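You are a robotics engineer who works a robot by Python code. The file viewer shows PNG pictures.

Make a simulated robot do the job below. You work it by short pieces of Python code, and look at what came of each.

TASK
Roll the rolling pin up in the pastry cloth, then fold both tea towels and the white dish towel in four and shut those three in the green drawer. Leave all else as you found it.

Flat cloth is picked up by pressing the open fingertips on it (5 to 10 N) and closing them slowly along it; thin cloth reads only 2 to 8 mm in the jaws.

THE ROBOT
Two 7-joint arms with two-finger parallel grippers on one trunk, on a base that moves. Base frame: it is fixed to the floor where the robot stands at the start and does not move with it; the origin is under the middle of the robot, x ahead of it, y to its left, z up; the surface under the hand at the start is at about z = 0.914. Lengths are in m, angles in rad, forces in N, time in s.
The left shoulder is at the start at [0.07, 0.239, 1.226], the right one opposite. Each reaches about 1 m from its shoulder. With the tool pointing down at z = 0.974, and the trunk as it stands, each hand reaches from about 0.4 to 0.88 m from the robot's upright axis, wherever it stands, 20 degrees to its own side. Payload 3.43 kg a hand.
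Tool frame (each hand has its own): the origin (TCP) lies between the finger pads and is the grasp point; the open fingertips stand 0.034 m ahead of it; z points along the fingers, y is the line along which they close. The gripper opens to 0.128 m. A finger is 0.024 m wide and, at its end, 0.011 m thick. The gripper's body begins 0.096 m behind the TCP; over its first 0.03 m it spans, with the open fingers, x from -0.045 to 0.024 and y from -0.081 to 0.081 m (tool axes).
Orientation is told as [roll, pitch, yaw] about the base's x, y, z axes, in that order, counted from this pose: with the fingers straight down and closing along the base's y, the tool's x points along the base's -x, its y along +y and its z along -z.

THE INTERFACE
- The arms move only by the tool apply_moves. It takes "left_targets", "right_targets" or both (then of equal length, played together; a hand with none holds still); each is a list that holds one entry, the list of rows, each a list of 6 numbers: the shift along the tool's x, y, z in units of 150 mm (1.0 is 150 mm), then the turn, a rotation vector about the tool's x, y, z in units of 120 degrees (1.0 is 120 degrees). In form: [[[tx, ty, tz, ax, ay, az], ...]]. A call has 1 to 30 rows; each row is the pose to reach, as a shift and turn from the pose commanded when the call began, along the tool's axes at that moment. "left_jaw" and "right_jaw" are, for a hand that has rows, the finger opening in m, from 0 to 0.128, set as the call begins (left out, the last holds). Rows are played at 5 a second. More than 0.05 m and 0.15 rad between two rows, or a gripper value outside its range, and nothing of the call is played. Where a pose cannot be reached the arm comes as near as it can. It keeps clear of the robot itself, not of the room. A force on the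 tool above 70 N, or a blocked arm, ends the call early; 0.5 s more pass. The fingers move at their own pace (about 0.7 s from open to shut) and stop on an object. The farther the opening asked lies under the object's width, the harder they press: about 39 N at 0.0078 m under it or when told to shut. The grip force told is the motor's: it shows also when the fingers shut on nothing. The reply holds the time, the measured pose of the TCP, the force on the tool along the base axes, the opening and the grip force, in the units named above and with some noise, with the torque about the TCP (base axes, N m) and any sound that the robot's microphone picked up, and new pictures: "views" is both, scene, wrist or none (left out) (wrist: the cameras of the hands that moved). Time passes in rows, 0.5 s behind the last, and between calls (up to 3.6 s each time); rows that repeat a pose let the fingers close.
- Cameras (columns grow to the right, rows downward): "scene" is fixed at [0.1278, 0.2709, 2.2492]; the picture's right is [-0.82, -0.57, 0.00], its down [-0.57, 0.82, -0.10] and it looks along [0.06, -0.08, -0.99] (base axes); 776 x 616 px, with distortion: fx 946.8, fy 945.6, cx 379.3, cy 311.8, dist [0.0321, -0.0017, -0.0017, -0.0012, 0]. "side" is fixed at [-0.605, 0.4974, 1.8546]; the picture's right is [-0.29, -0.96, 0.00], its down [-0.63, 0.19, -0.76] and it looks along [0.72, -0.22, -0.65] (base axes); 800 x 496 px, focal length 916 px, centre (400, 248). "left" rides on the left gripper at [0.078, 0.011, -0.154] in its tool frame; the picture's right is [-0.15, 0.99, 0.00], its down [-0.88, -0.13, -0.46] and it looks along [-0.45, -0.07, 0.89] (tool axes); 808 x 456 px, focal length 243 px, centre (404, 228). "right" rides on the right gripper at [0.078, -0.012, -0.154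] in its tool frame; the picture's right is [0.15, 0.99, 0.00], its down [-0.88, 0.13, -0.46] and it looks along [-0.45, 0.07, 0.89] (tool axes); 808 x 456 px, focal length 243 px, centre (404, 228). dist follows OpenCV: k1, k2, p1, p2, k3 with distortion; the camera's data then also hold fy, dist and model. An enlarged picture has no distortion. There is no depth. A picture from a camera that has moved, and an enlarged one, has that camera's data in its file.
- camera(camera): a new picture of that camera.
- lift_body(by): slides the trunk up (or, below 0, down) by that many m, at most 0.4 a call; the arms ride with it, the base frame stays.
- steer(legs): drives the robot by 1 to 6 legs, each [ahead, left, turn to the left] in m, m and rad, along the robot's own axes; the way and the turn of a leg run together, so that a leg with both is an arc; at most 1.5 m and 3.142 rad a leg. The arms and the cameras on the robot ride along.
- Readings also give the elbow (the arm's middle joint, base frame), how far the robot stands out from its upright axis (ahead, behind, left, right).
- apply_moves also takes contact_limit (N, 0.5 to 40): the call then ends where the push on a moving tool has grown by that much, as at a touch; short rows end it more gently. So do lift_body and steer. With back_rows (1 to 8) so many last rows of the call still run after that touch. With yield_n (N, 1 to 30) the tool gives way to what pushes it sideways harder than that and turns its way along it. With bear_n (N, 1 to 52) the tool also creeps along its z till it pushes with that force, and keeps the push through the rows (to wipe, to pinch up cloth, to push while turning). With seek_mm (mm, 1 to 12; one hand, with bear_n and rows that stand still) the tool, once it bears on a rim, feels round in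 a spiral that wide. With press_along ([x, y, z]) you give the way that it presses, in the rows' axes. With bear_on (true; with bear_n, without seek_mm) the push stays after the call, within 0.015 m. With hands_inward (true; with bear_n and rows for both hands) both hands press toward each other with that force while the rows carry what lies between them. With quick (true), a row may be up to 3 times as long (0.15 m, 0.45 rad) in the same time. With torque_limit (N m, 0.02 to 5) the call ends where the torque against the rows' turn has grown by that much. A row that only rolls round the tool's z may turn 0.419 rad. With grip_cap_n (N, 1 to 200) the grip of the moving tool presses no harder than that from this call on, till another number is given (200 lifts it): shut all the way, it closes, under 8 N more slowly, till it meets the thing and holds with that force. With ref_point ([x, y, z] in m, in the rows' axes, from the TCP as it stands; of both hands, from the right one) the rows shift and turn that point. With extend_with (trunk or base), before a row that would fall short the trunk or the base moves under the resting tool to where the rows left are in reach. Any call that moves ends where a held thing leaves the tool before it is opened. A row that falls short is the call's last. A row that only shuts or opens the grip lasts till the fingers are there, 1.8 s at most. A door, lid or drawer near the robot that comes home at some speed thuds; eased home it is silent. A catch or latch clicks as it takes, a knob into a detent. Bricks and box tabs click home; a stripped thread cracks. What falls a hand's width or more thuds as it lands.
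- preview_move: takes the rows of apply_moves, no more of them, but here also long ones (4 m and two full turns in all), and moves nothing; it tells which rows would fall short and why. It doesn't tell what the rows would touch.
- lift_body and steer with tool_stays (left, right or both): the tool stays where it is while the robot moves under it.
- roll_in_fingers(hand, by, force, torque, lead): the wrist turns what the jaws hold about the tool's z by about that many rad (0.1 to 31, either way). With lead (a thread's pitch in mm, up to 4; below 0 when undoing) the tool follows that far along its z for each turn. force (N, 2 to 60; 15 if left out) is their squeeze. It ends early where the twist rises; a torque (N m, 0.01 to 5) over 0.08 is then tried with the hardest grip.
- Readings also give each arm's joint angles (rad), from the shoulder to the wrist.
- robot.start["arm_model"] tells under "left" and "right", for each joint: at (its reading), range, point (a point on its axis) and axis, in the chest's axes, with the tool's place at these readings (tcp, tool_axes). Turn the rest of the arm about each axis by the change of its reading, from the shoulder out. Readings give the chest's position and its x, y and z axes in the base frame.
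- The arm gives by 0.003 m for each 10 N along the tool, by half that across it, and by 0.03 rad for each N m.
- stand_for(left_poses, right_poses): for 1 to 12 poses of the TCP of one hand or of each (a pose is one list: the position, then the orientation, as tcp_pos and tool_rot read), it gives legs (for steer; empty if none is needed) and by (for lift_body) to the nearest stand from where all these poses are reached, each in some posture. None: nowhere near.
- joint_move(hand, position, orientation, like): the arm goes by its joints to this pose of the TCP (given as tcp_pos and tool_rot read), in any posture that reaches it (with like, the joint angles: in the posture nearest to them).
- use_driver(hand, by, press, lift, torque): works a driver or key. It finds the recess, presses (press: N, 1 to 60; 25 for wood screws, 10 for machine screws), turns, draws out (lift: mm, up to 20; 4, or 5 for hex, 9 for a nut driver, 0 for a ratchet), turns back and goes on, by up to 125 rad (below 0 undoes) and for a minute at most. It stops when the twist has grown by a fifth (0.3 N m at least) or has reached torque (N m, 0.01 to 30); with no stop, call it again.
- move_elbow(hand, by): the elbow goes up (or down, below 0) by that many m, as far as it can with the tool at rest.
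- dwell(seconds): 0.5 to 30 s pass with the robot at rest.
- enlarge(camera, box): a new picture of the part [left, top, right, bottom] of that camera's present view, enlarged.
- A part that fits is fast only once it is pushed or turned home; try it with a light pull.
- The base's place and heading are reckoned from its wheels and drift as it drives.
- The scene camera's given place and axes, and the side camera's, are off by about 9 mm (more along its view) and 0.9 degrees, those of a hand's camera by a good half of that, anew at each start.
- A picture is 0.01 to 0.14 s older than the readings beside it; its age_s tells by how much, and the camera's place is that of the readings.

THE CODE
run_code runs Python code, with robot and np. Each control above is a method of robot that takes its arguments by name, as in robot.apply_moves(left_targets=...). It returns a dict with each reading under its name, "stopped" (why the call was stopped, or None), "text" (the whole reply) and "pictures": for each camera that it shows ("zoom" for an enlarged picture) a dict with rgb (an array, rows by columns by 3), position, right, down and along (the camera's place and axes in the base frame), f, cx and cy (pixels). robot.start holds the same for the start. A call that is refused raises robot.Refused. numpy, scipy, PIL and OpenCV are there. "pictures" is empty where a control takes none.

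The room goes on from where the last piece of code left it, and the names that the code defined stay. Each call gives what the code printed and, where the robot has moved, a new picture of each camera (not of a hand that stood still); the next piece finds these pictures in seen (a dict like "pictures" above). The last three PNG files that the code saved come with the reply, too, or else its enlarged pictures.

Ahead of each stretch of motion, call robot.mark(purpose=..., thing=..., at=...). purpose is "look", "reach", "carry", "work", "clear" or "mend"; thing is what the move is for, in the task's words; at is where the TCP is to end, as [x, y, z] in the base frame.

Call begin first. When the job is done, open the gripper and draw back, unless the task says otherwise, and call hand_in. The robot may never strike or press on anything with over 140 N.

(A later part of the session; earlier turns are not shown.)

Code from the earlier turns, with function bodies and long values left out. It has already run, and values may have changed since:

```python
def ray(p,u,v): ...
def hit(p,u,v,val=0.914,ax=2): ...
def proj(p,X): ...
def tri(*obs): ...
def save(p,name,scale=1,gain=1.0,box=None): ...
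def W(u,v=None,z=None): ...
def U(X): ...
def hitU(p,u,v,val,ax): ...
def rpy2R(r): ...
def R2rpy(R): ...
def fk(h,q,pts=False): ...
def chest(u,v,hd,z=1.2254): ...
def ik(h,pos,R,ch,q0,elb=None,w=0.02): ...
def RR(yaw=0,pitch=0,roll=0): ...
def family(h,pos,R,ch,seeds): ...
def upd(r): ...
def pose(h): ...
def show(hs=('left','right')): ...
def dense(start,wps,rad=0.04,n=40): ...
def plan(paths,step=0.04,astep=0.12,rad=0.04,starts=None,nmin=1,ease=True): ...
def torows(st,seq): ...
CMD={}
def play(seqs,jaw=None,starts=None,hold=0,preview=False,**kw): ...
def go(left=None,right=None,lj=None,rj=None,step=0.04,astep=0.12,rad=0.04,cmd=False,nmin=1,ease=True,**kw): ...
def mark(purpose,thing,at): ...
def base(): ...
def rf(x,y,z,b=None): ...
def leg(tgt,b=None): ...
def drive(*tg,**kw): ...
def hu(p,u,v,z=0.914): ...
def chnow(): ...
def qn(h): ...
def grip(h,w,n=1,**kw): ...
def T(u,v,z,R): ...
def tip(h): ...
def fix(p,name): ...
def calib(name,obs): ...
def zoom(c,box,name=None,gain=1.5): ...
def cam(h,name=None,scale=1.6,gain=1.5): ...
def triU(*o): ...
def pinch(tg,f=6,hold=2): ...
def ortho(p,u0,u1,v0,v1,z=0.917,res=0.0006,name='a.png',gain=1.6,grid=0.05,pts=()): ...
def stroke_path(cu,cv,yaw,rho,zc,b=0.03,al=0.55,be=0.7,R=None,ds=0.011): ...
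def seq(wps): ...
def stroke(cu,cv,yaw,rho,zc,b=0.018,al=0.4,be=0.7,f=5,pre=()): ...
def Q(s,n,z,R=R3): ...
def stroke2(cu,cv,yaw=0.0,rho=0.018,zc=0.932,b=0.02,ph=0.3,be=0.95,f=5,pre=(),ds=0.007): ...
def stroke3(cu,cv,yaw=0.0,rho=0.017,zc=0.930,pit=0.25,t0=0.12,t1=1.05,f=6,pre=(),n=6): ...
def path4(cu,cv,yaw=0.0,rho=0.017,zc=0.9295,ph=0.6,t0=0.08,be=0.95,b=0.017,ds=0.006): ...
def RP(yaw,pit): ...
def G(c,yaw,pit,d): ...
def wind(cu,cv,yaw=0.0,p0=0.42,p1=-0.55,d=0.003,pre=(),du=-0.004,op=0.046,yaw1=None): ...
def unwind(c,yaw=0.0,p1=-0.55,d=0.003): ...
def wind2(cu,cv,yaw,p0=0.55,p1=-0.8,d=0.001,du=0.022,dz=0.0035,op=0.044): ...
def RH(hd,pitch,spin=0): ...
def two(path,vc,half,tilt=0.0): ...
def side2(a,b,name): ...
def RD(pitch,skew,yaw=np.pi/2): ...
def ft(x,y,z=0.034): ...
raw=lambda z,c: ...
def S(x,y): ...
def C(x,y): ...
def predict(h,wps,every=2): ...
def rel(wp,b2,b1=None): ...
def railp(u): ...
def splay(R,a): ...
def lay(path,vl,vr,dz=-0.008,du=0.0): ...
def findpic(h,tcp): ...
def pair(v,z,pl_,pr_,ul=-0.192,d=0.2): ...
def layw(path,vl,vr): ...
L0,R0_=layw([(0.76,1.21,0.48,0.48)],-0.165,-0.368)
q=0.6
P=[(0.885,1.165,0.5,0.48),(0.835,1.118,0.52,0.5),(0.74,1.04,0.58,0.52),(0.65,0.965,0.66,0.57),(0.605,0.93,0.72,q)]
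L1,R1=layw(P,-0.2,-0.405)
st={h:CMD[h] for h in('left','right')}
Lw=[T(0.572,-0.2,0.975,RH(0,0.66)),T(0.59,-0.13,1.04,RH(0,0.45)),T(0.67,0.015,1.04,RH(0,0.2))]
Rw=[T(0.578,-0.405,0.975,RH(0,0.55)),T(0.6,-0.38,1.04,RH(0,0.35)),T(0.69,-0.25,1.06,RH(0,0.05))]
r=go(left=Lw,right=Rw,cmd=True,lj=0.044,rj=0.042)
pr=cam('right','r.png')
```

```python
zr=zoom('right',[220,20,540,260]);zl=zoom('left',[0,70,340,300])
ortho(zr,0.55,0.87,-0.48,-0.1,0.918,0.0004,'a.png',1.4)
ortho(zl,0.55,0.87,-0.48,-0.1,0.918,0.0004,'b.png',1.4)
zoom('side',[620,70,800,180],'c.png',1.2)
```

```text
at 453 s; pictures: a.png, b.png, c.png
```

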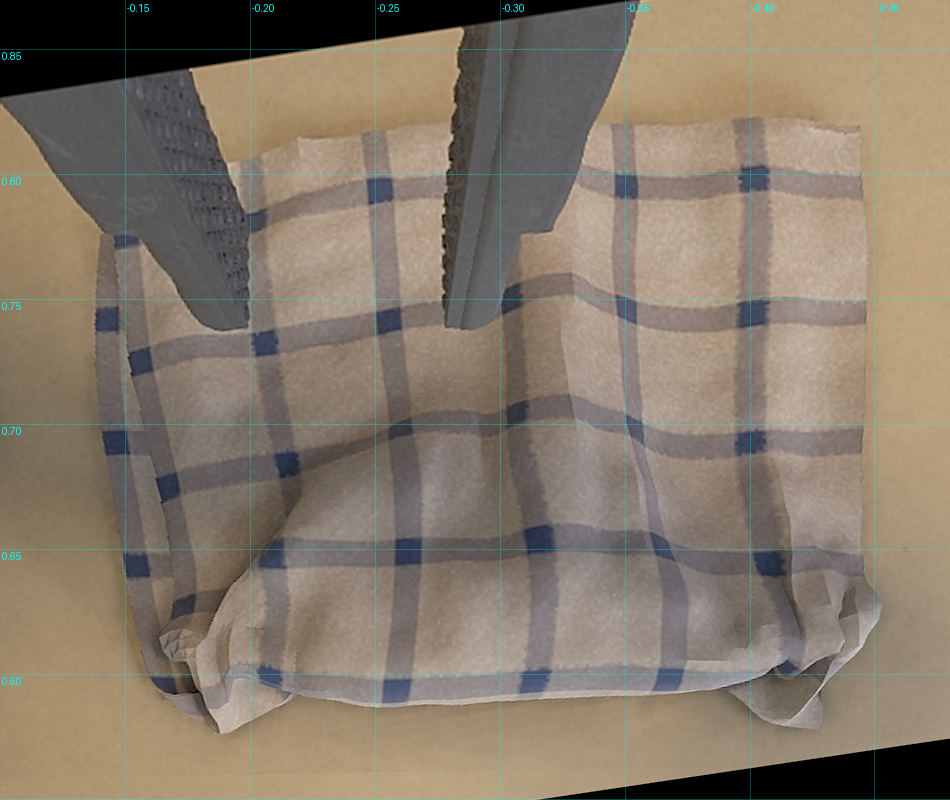

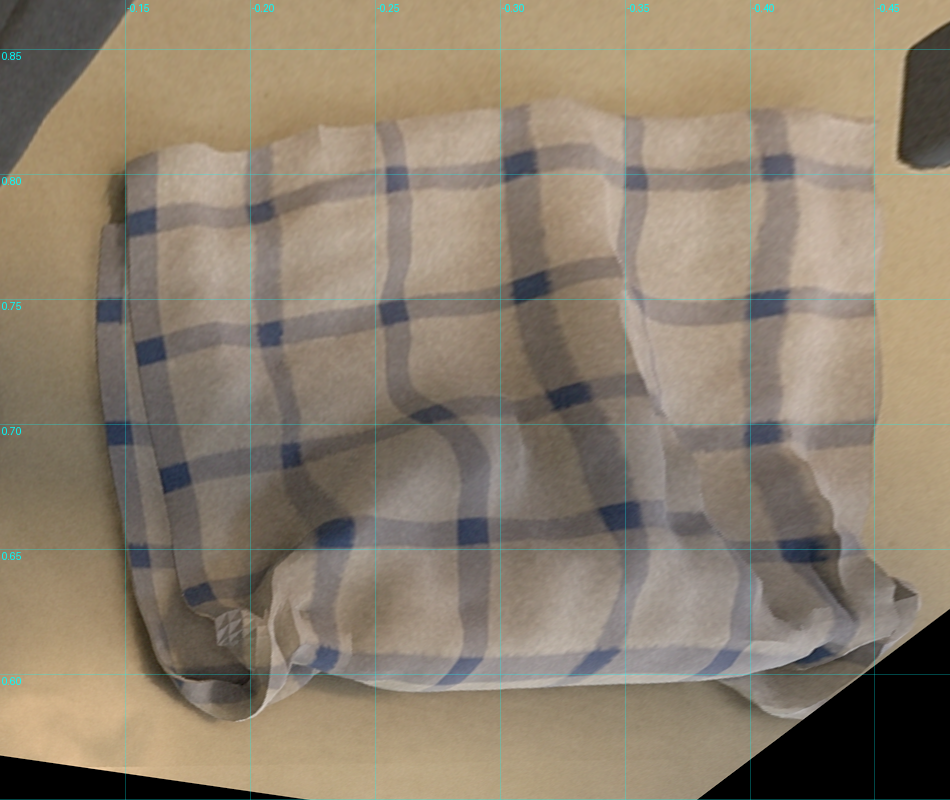

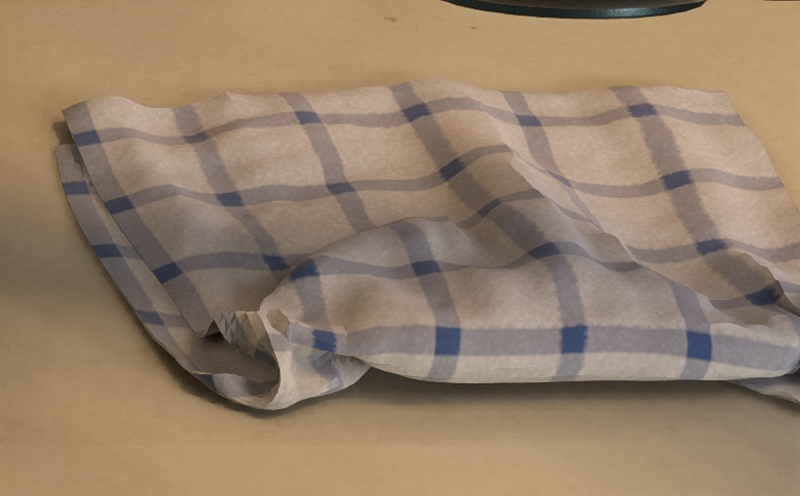

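```python
Rp=RR(0.08,0.0,0.0)
mark('reach','white dish towel',(0.70,-0.170,0.95))
r=go(right=[T(0.698,-0.185,1.0,Rp),T(0.70,-0.170,0.96,Rp),T(0.70,-0.170,0.924,Rp)],cmd=True,rad=0.02)
show(['right'])
z=zoom('right',[300,110,540,290],'a.png',1.4)
```

```text
right tcp [ 0.7017 -0.1709  0.9577] z-ax [ 0.  0. -1.] y-ax [-0.076  0.997  0.   ] F [-0.2  0.   0.3] w 0.0416 grip 0.0 elb [ 0.582 -0.472  1.308] q [1.319, -0.014, -1.82, 1.155, -1.716, 1.246, -1.911]
base [ 0.0846 -0.3136] 0.081 chest z 1.4218 t 455.3
  > right joints allow a turn about the tool's z of: [5.411, -1.047]
at 455 s; pictures: scene, right, side, a.png
```

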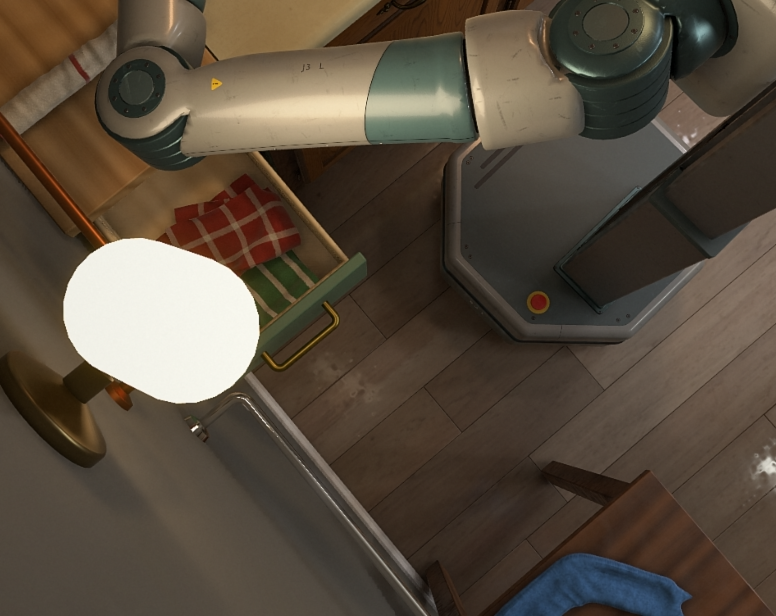

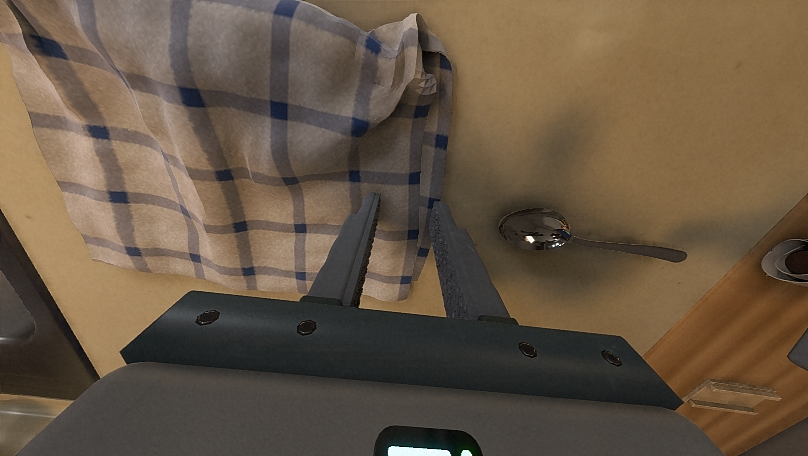

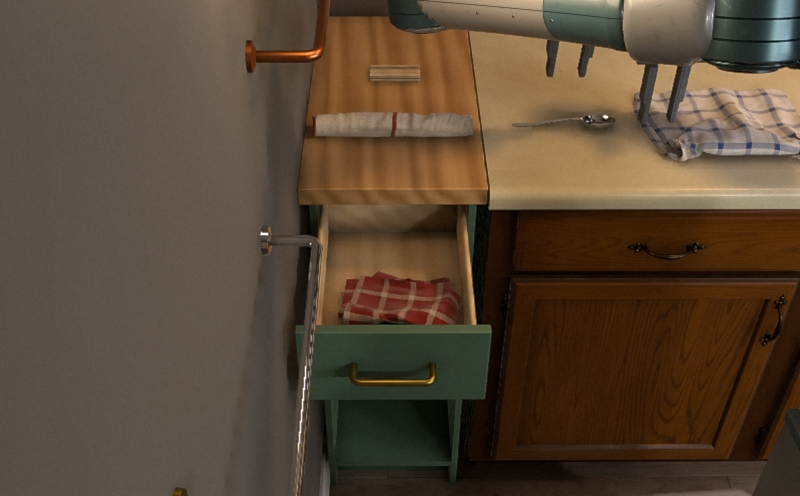

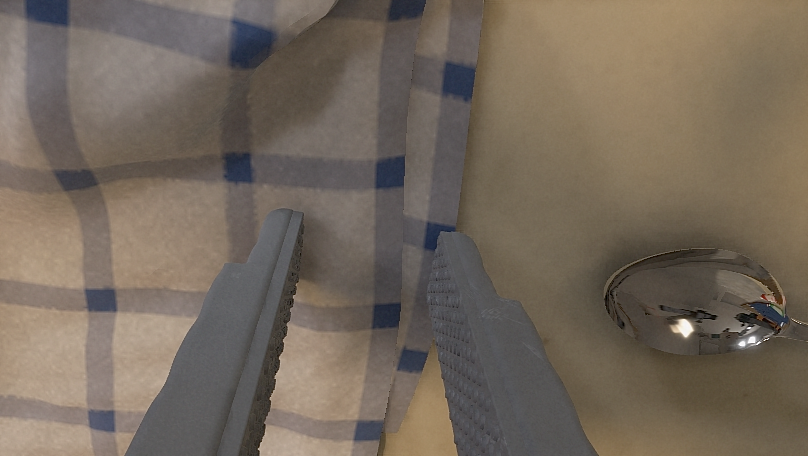

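```python
r=pinch({'right':T(0.70,-0.172,0.9155,Rp)},f=6)
z=zoom('right',[300,110,540,290],'a.png',1.4)
z=zoom('left',[150,70,390,280],'b.png',1.4)
```

```text
right tcp [ 0.7015 -0.172   0.9498] z-ax [ 0.002 -0.003 -1.   ] y-ax [-0.076  0.997 -0.003] F [ 0.1  0.  11.4] w 0.0416 grip 0.1 elb [ 0.58  -0.469  1.302] q [1.306, -0.019, -1.826, 1.134, -1.721, 1.237, -1.923]
base [ 0.0846 -0.3136] 0.081 chest z 1.4221 t 456.1
  > right joints allow a turn about the tool's z of: [5.061, -1.047]
right tcp [ 0.7014 -0.1723  0.9503] z-ax [-0.004 -0.    -1.   ] y-ax [-0.076  0.997  0.   ] F [-0.7 -0.   5.7] w 0.0032 grip 38.7 elb [ 0.58  -0.471  1.303] q [1.307, -0.016, -1.822, 1.14, -1.717, 1.239, -1.923]
base [ 0.0845 -0.3135] 0.081 chest z 1.4219 t 457.9
  > right joints allow a turn about the tool's z of: [5.061, -1.047]
at 458 s; pictures: scene, right, side, a.png, b.png
```

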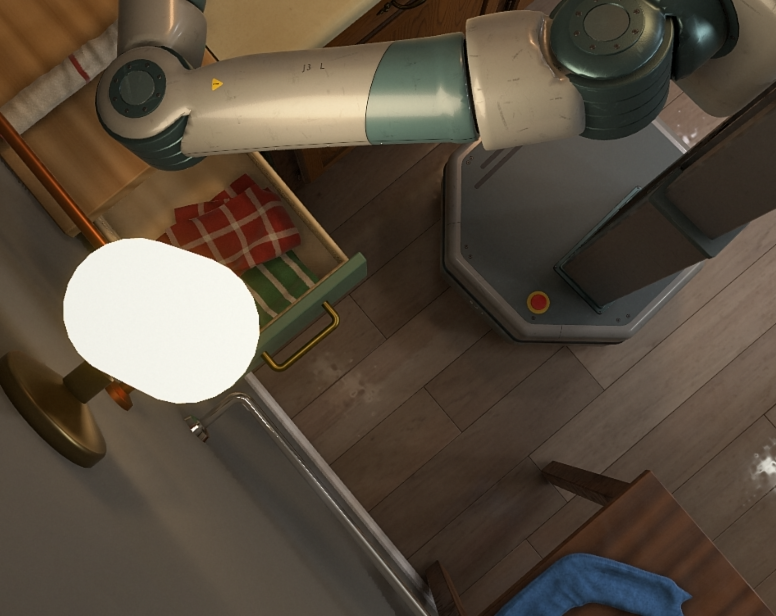

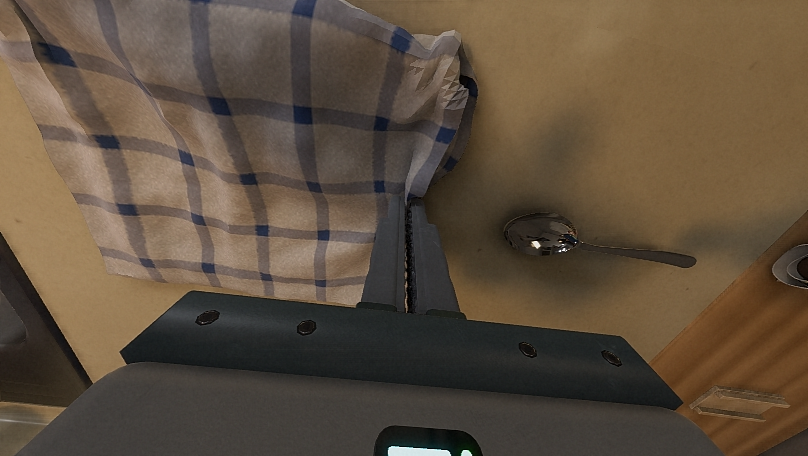

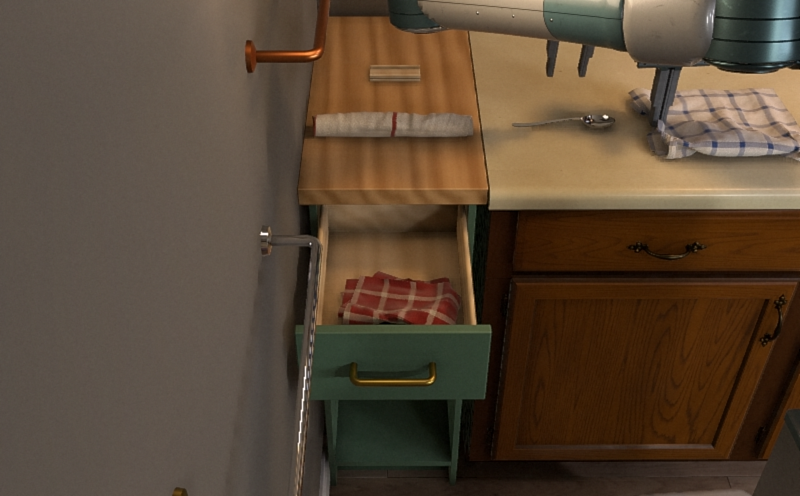

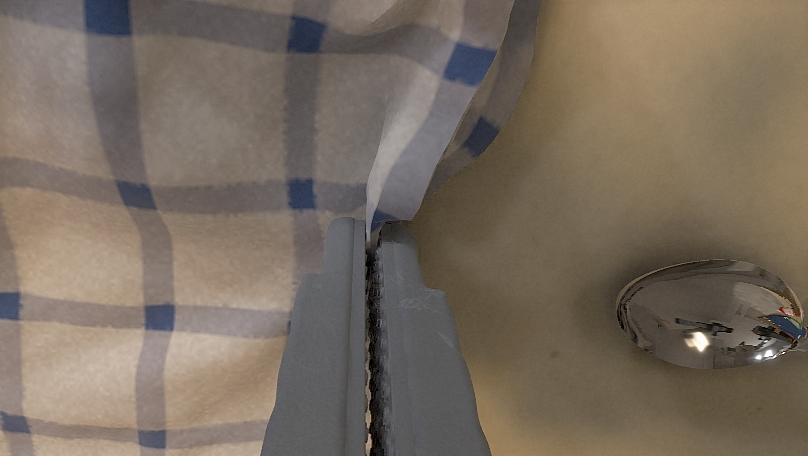

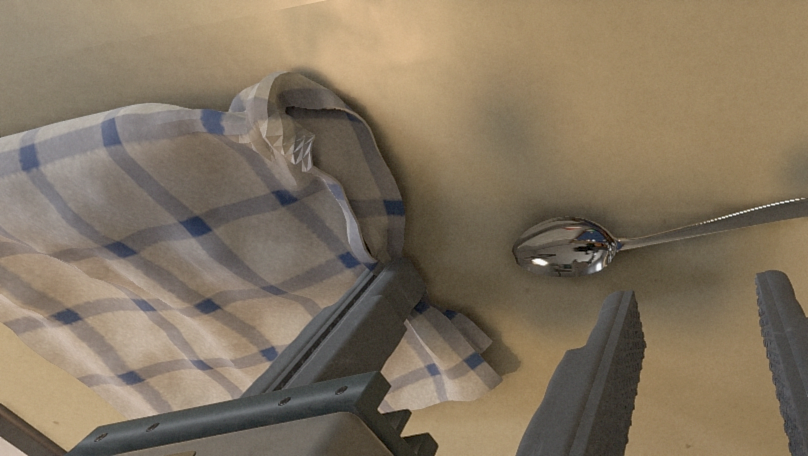

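```python
ortho(seen['right'],0.55,0.87,-0.48,-0.1,0.918,0.0005,'a.png',1.4)
mark('work','white dish towel',(0.715,-0.43,0.96))
r=go(right=[T(0.701,-0.178,0.95,RR(0.07,0,0.03)),T(0.703,-0.215,1.005,RR(0.05,0,0.15)),T(0.707,-0.285,1.03,RR(0.03,0,0.35))],step=0.025,rad=0.03)
show(['right'])
z=zoom('left',[0,60,340,300],'b.png',1.4)
z=zoom('side',[620,40,800,180],'c.png',1.2)
```

```text
right tcp [ 0.707  -0.2969  1.0598] z-ax [ 0.002  0.34  -0.94 ] y-ax [-0.034  0.94   0.34 ] F [-0.2 -0.5  0.3] w 0.0032 grip 38.5 elb [ 0.572 -0.685  1.344] q [1.377, 0.496, -1.655, 1.66, -1.651, 1.08, -1.943]
base [ 0.0846 -0.3136] 0.081 chest z 1.4218 t 460.3
  > right joints allow a turn about the tool's z of: [4.887, -1.047]
at 461 s; pictures: scene, right, side, a.png, b.png, c.png
```

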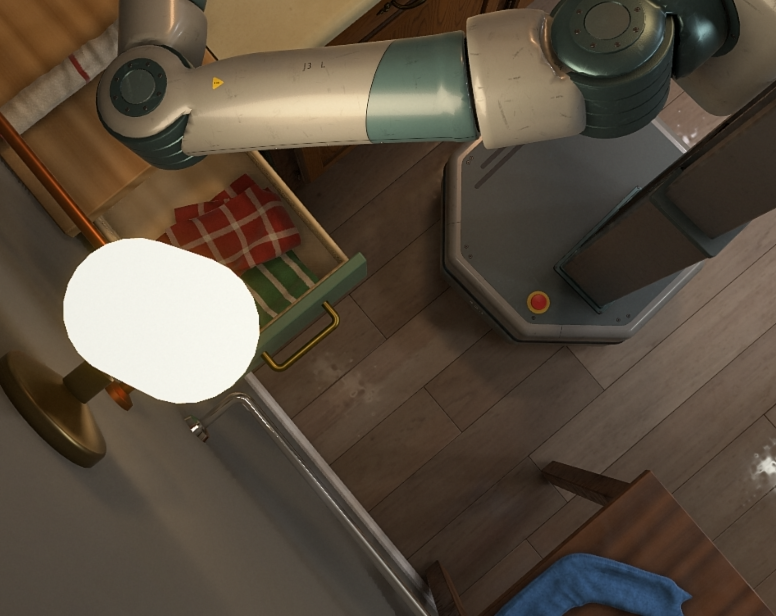

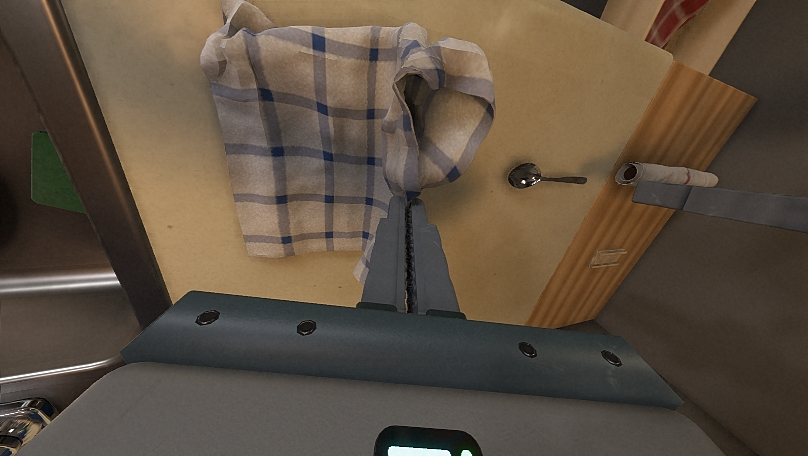

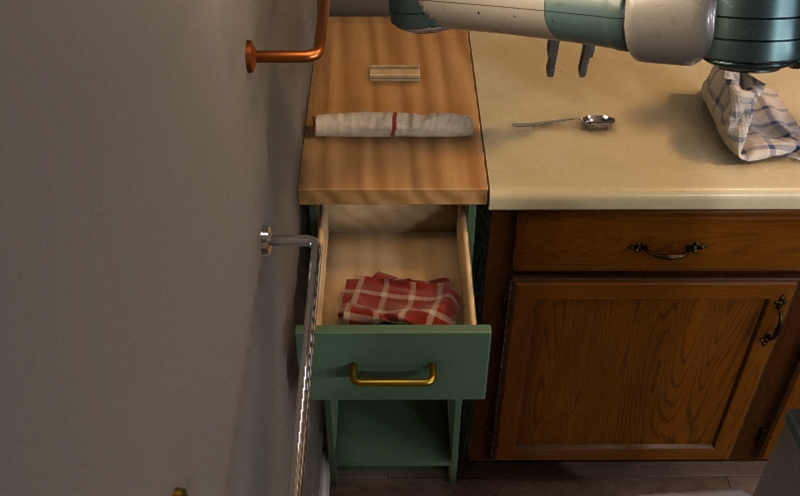

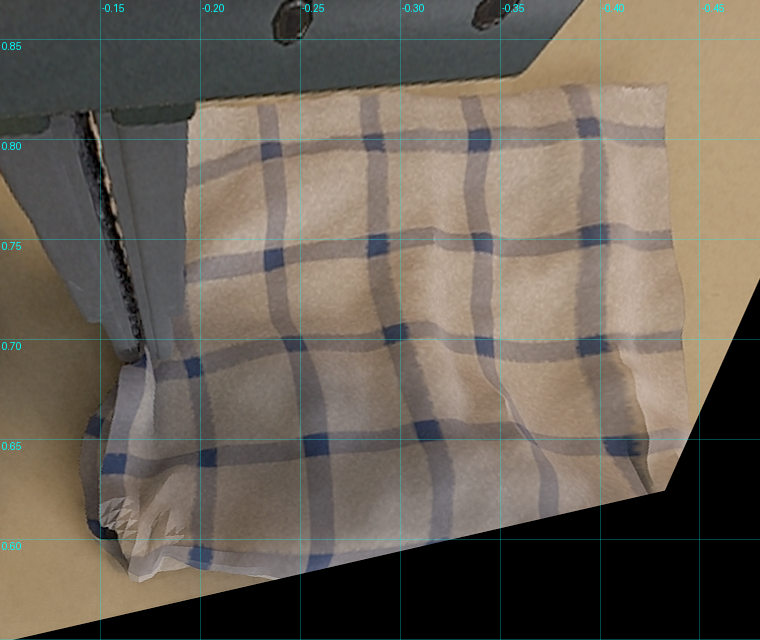

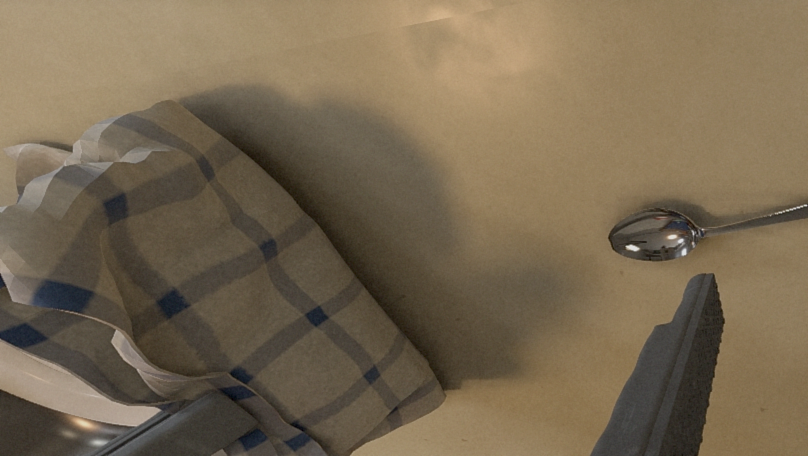

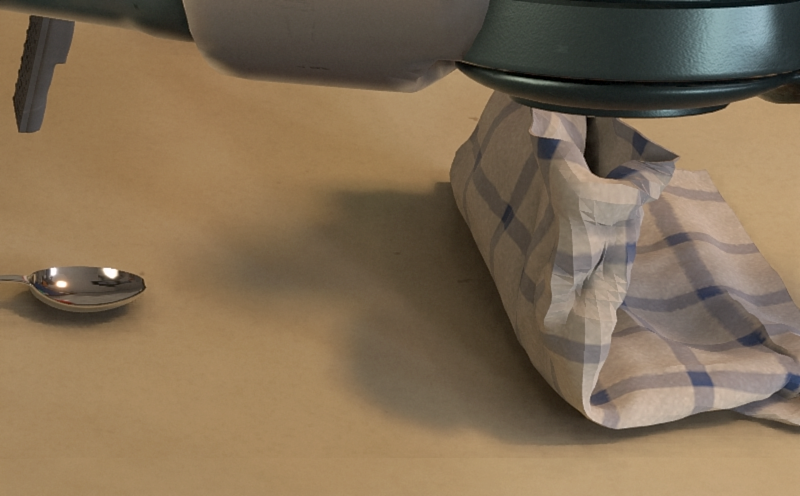

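```python
zr=zoom('right',[170,0,530,300],'b.png',1.4)
ortho(zr,0.55,0.87,-0.48,-0.1,0.918,0.0005,'a.png',1.4)
zl=zoom('left',[0,130,300,330],'c.png',1.4)
```

```text
at 461 s; pictures: b.png, a.png, c.png
```

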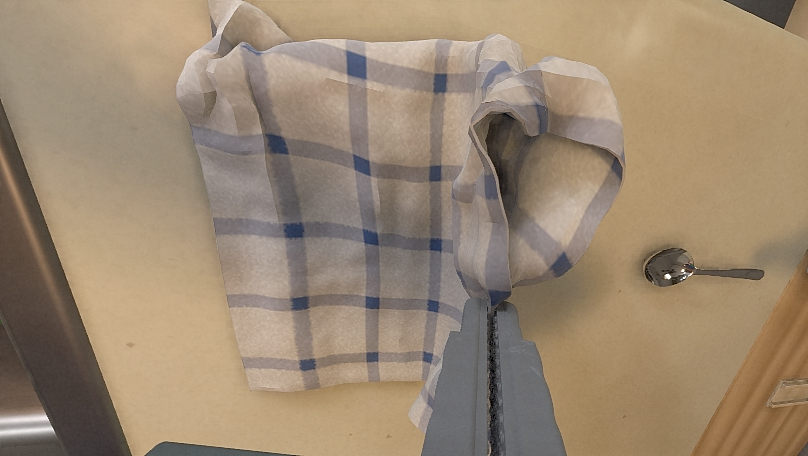

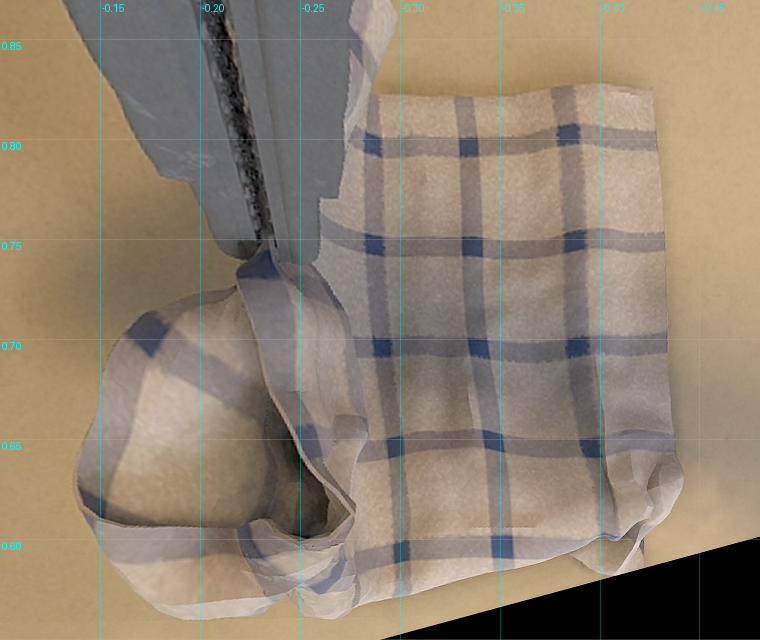

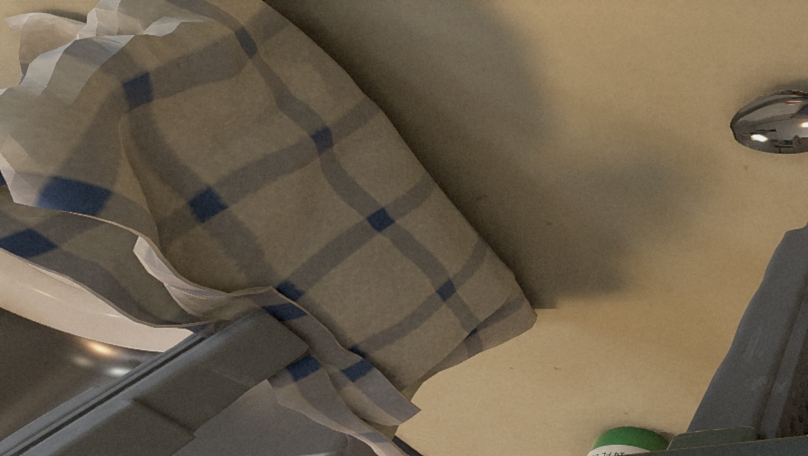

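```python
Rw=[T(0.711,-0.345,1.015,RR(0.02,0,0.52)),T(0.714,-0.398,0.975,RR(0.0,0,0.68)),T(0.715,-0.415,0.938,RR(0.0,0,0.75))]
print(go(right=Rw,cmd=True,preview=True))
r=go(right=Rw,cmd=True,step=0.025,rad=0.03)
show(['right'])
zl=zoom('left',[0,100,300,330],'c.png',1.4)
zr=zoom('right',[200,0,600,300],'b.png',1.4)
```

```text
every row is in reach
right tcp [ 0.7159 -0.4381  0.9601] z-ax [ 0.004  0.682 -0.731] y-ax [-0.006  0.731  0.682] F [-1.2 -2.   0.6] w 0.0032 grip 38.7 elb [ 0.468 -0.805  1.252] q [1.002, 0.803, -1.449, 1.485, -1.229, 0.798, -2.742]
base [ 0.0846 -0.3136] 0.081 chest z 1.4215 t 463.9
  > right joints allow a turn about the tool's z of: [6.283, -0.175]
at 464 s; pictures: scene, right, side, c.png, b.png
```

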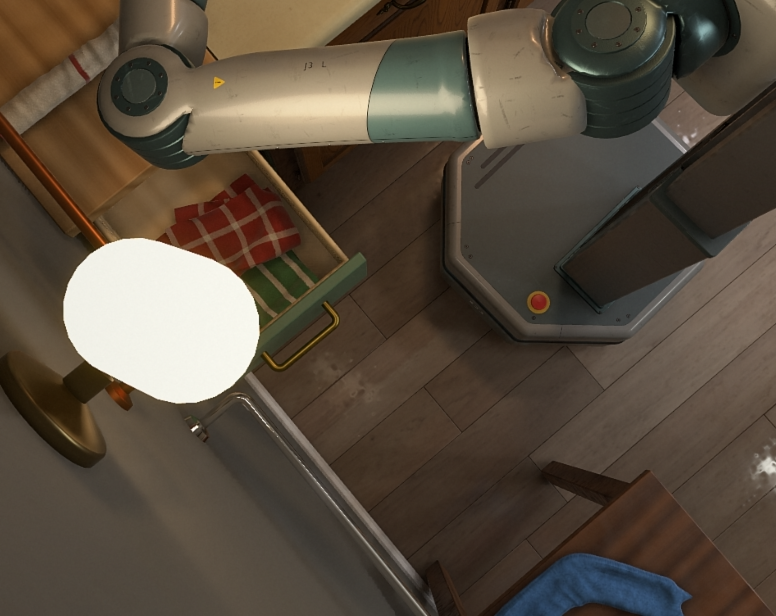

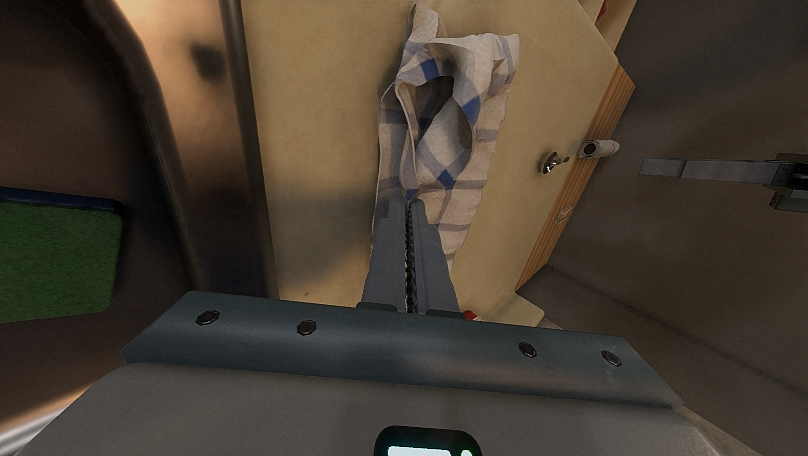

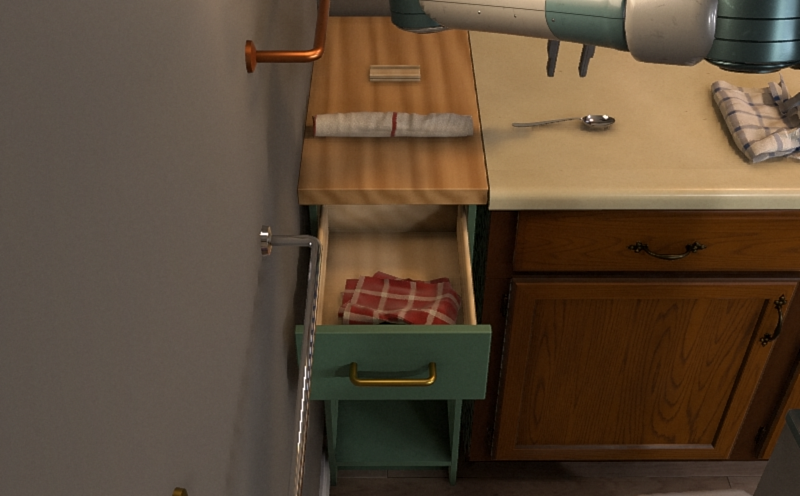

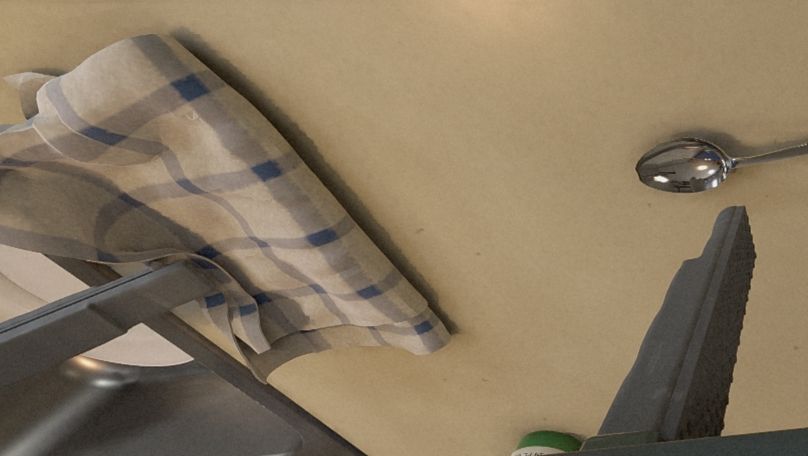

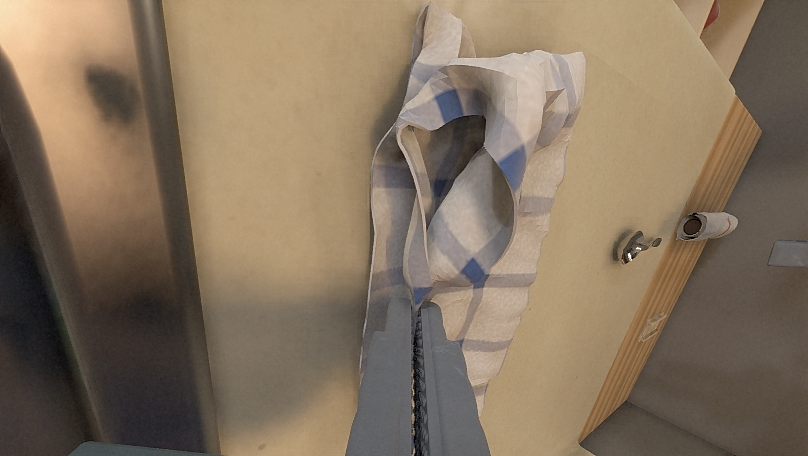

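```python
mark('clear','white dish towel',(0.66,-0.56,1.11))
r=grip('right',0.02,2,grip_cap_n=200)
r=go(right=[T(0.715,-0.445,0.952,RR(0,0,0.75)),T(0.71,-0.48,0.99,RR(0,0,0.65))],cmd=True,step=0.03)
Rw=[T(0.69,-0.52,1.05,RR(0,0.05,0.4)),T(0.65,-0.55,1.09,RR(0,0.1,0.1))]
Lw=[T(0.68,-0.12,1.06,RR(0,0.12,0)),T(0.70,-0.255,1.04,RR(0,0.03,0))]
mark('reach','white dish towel',(0.70,-0.255,1.074))
print(go(left=Lw,right=Rw,cmd=True,preview=True))
r=go(left=Lw,right=Rw,cmd=True)
show()
zl=zoom('left',[200,20,560,290],'b.png',1.4)
ortho(zl,0.55,0.87,-0.50,-0.2,0.925,0.0004,'a.png',1.4)
zr=zoom('right',[400,40,760,290],'c.png',1.4)
```

```text
every row is in reach
left tcp [ 0.7005 -0.2556  1.0729] z-ax [ 0.033  0.005 -0.999] y-ax [-0.002  1.     0.005] F [-1.2 -0.4 -0.5] w 0.0436 grip 0.0 elb [0.532 0.045 1.303] q [1.274, 0.257, -1.435, 1.555, 1.248, -1.613, 1.19]
right tcp [ 0.6463 -0.5538  1.1201] z-ax [ 0.105  0.1   -0.989] y-ax [-0.002  0.995  0.1  ] F [-0.1 -0.4  0.4] w 0.02 grip 0.1 elb [ 0.451 -0.87   1.391] q [1.452, 1.023, -1.609, 2.089, -1.758, 1.344, -1.972]
base [ 0.0846 -0.3136] 0.081 chest z 1.422 t 473.7
  > left joints allow a turn about the tool's z of: [4.189, -2.094]
  > right joints allow a turn about the tool's z of: [5.061, -1.047]
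at 474 s; pictures: scene, right, left, side, b.png, a.png, c.png
```

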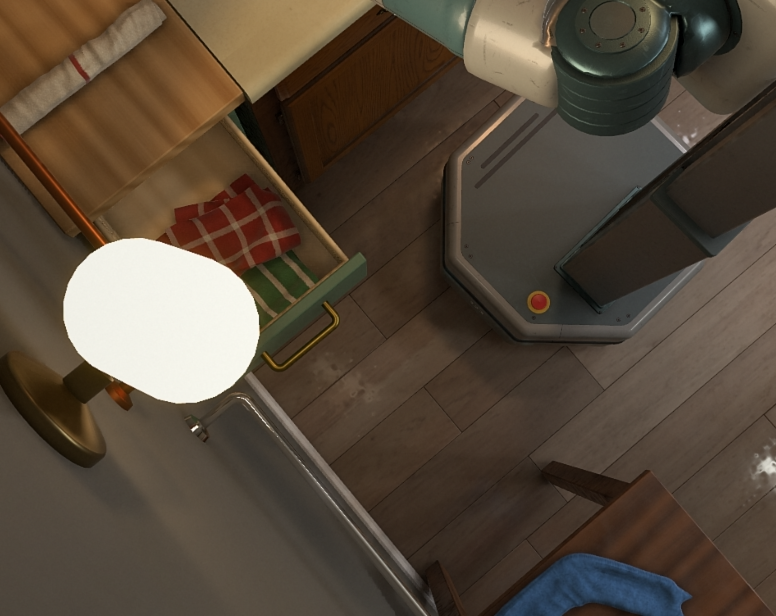

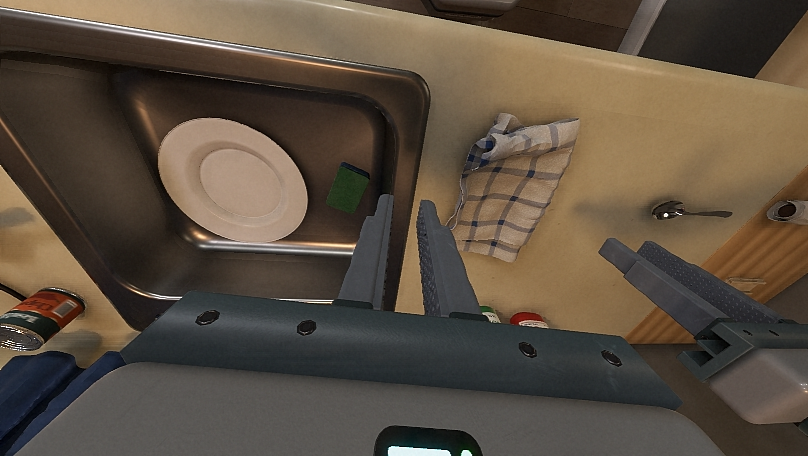

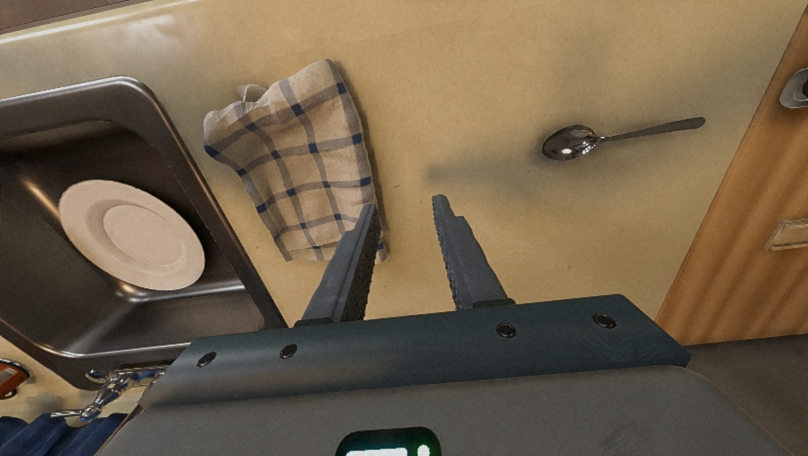

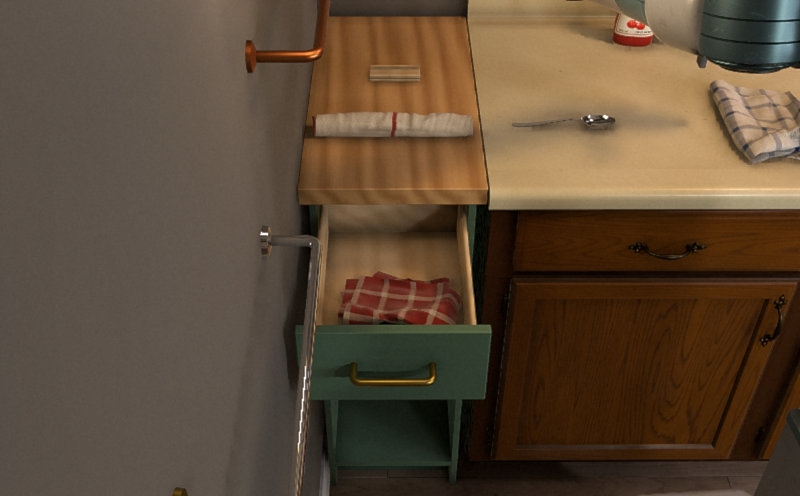

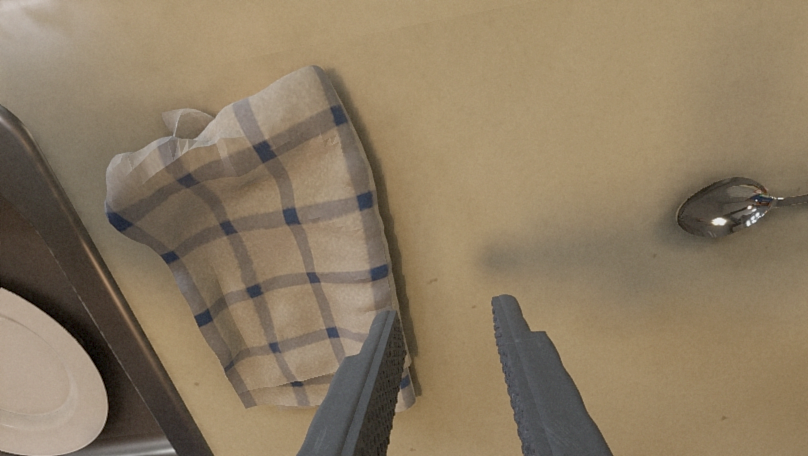

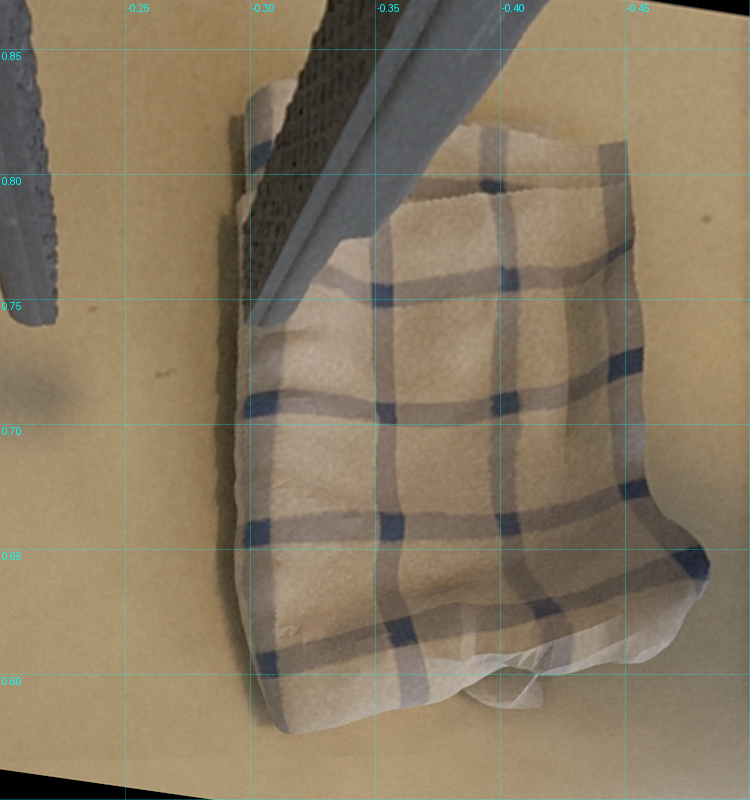

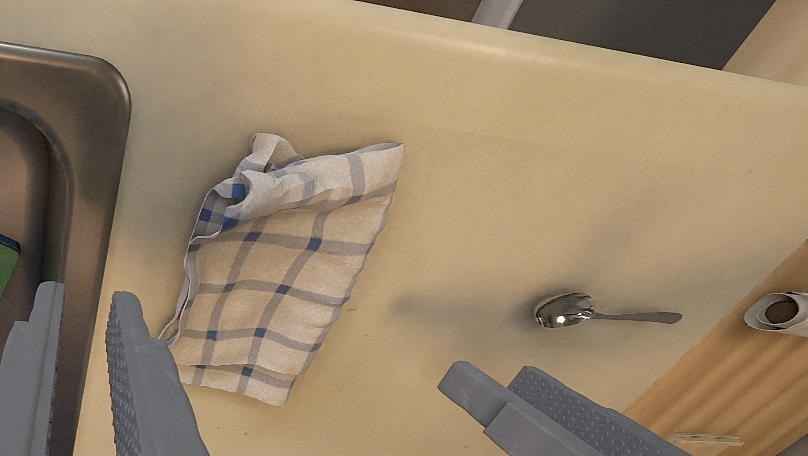

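```python
zr=zoom('right',[430,95,610,275],'c.png',1.5)
zl=zoom('left',[190,50,400,270],'b.png',1.5)
ortho(zr,0.55,0.87,-0.50,-0.2,0.925,0.0004,'a.png',1.4)
```

```text
at 474 s; pictures: c.png, b.png, a.png
```

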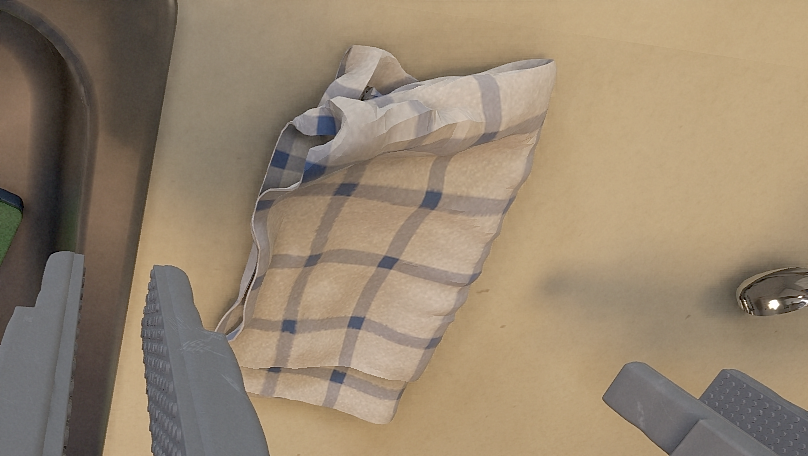

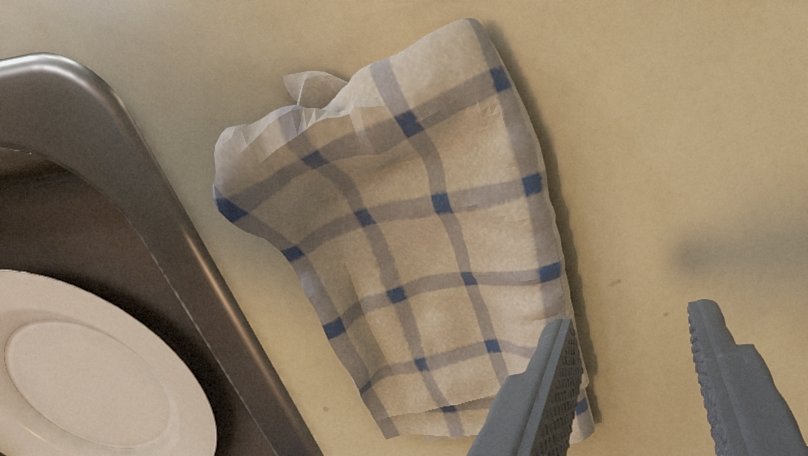

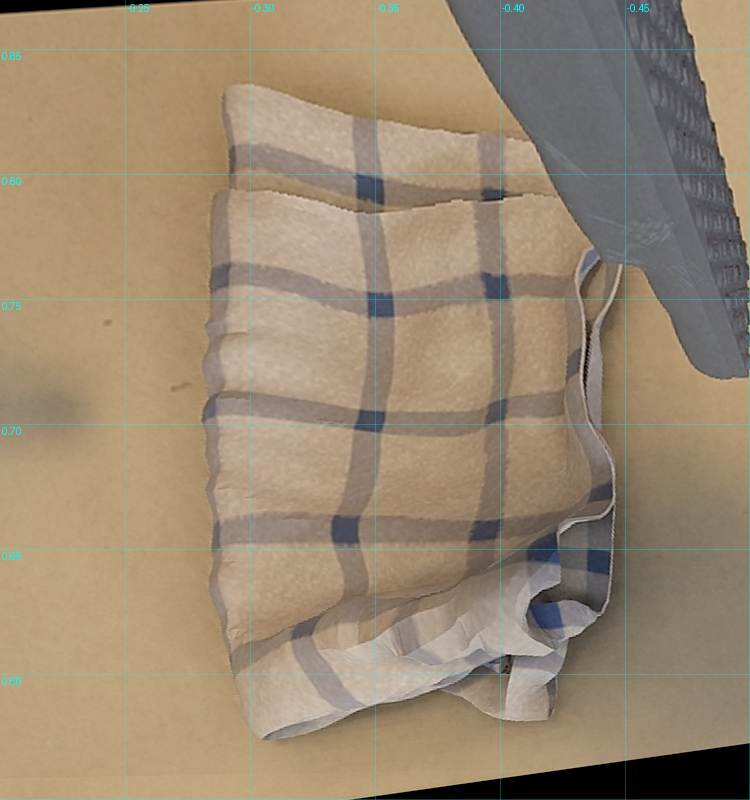

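```python
for nm,a,b in [('puff blue',(232,210),(315,171)),('next',(292,254),(263,204)),('sq1',(314,158),(346,189)),('sq2',(407,124),(432,199)),('sq mid',(443,203),(386,262)),('sq3',(469,279),(357,322)),('near spine',(472,20),(552,61)),('sq4',(364,216),(311,260))]:
    print(nm,triU((zl,)+a,(zr,)+b))
```

```text
puff blue (array([ 0.639 , -0.4391,  0.9718]), [0.0026, 0.0026])
next (array([ 0.6709, -0.4457,  0.936 ]), [0.0019, 0.0019])
sq1 (array([ 0.6374, -0.4063,  0.9515]), [0.0122, 0.0122])
sq2 (array([ 0.6329, -0.355 ,  0.954 ]), [0.016, 0.016])
sq mid (array([ 0.6758, -0.3567,  0.9395]), [0.0189, 0.0189])
sq3 (array([ 0.7214, -0.3576,  0.935 ]), [0.0187, 0.0187])
near spine (array([ 0.5768, -0.3115,  0.9325]), [0.0023, 0.0023])
sq4 (array([ 0.6778, -0.4041,  0.9389]), [0.0206, 0.0206])
at 474 s; pictures: none, as the robot has not moved
```

```python
Rq=RR(0.0,0.0,0.0)
mark('reach','white dish towel',(0.70,-0.311,0.95))
r=go(left=[T(0.70,-0.30,0.99,Rq),T(0.70,-0.310,0.96,Rq),T(0.70,-0.310,0.936,Rq)],cmd=True,rad=0.02)
show(['left'])
z=zoom('left',[280,100,520,280],'a.png',1.4)
z=zoom('right',[430,95,650,285],'b.png',1.5)
```

```text
left tcp [ 0.7015 -0.3102  0.9689] z-ax [ 0.002  0.005 -1.   ] y-ax [-0.002  1.     0.005] F [-0.5 -0.6  0.2] w 0.0436 grip 0.0 elb [ 0.526 -0.02   1.251] q [1.157, 0.106, -1.51, 1.314, 1.161, -1.482, 1.134]
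base [ 0.0845 -0.3135] 0.081 chest z 1.4214 t 475.2
  > left joints allow a turn about the tool's z of: [4.189, -2.443]
at 475 s; pictures: scene, left, side, a.png, b.png
```

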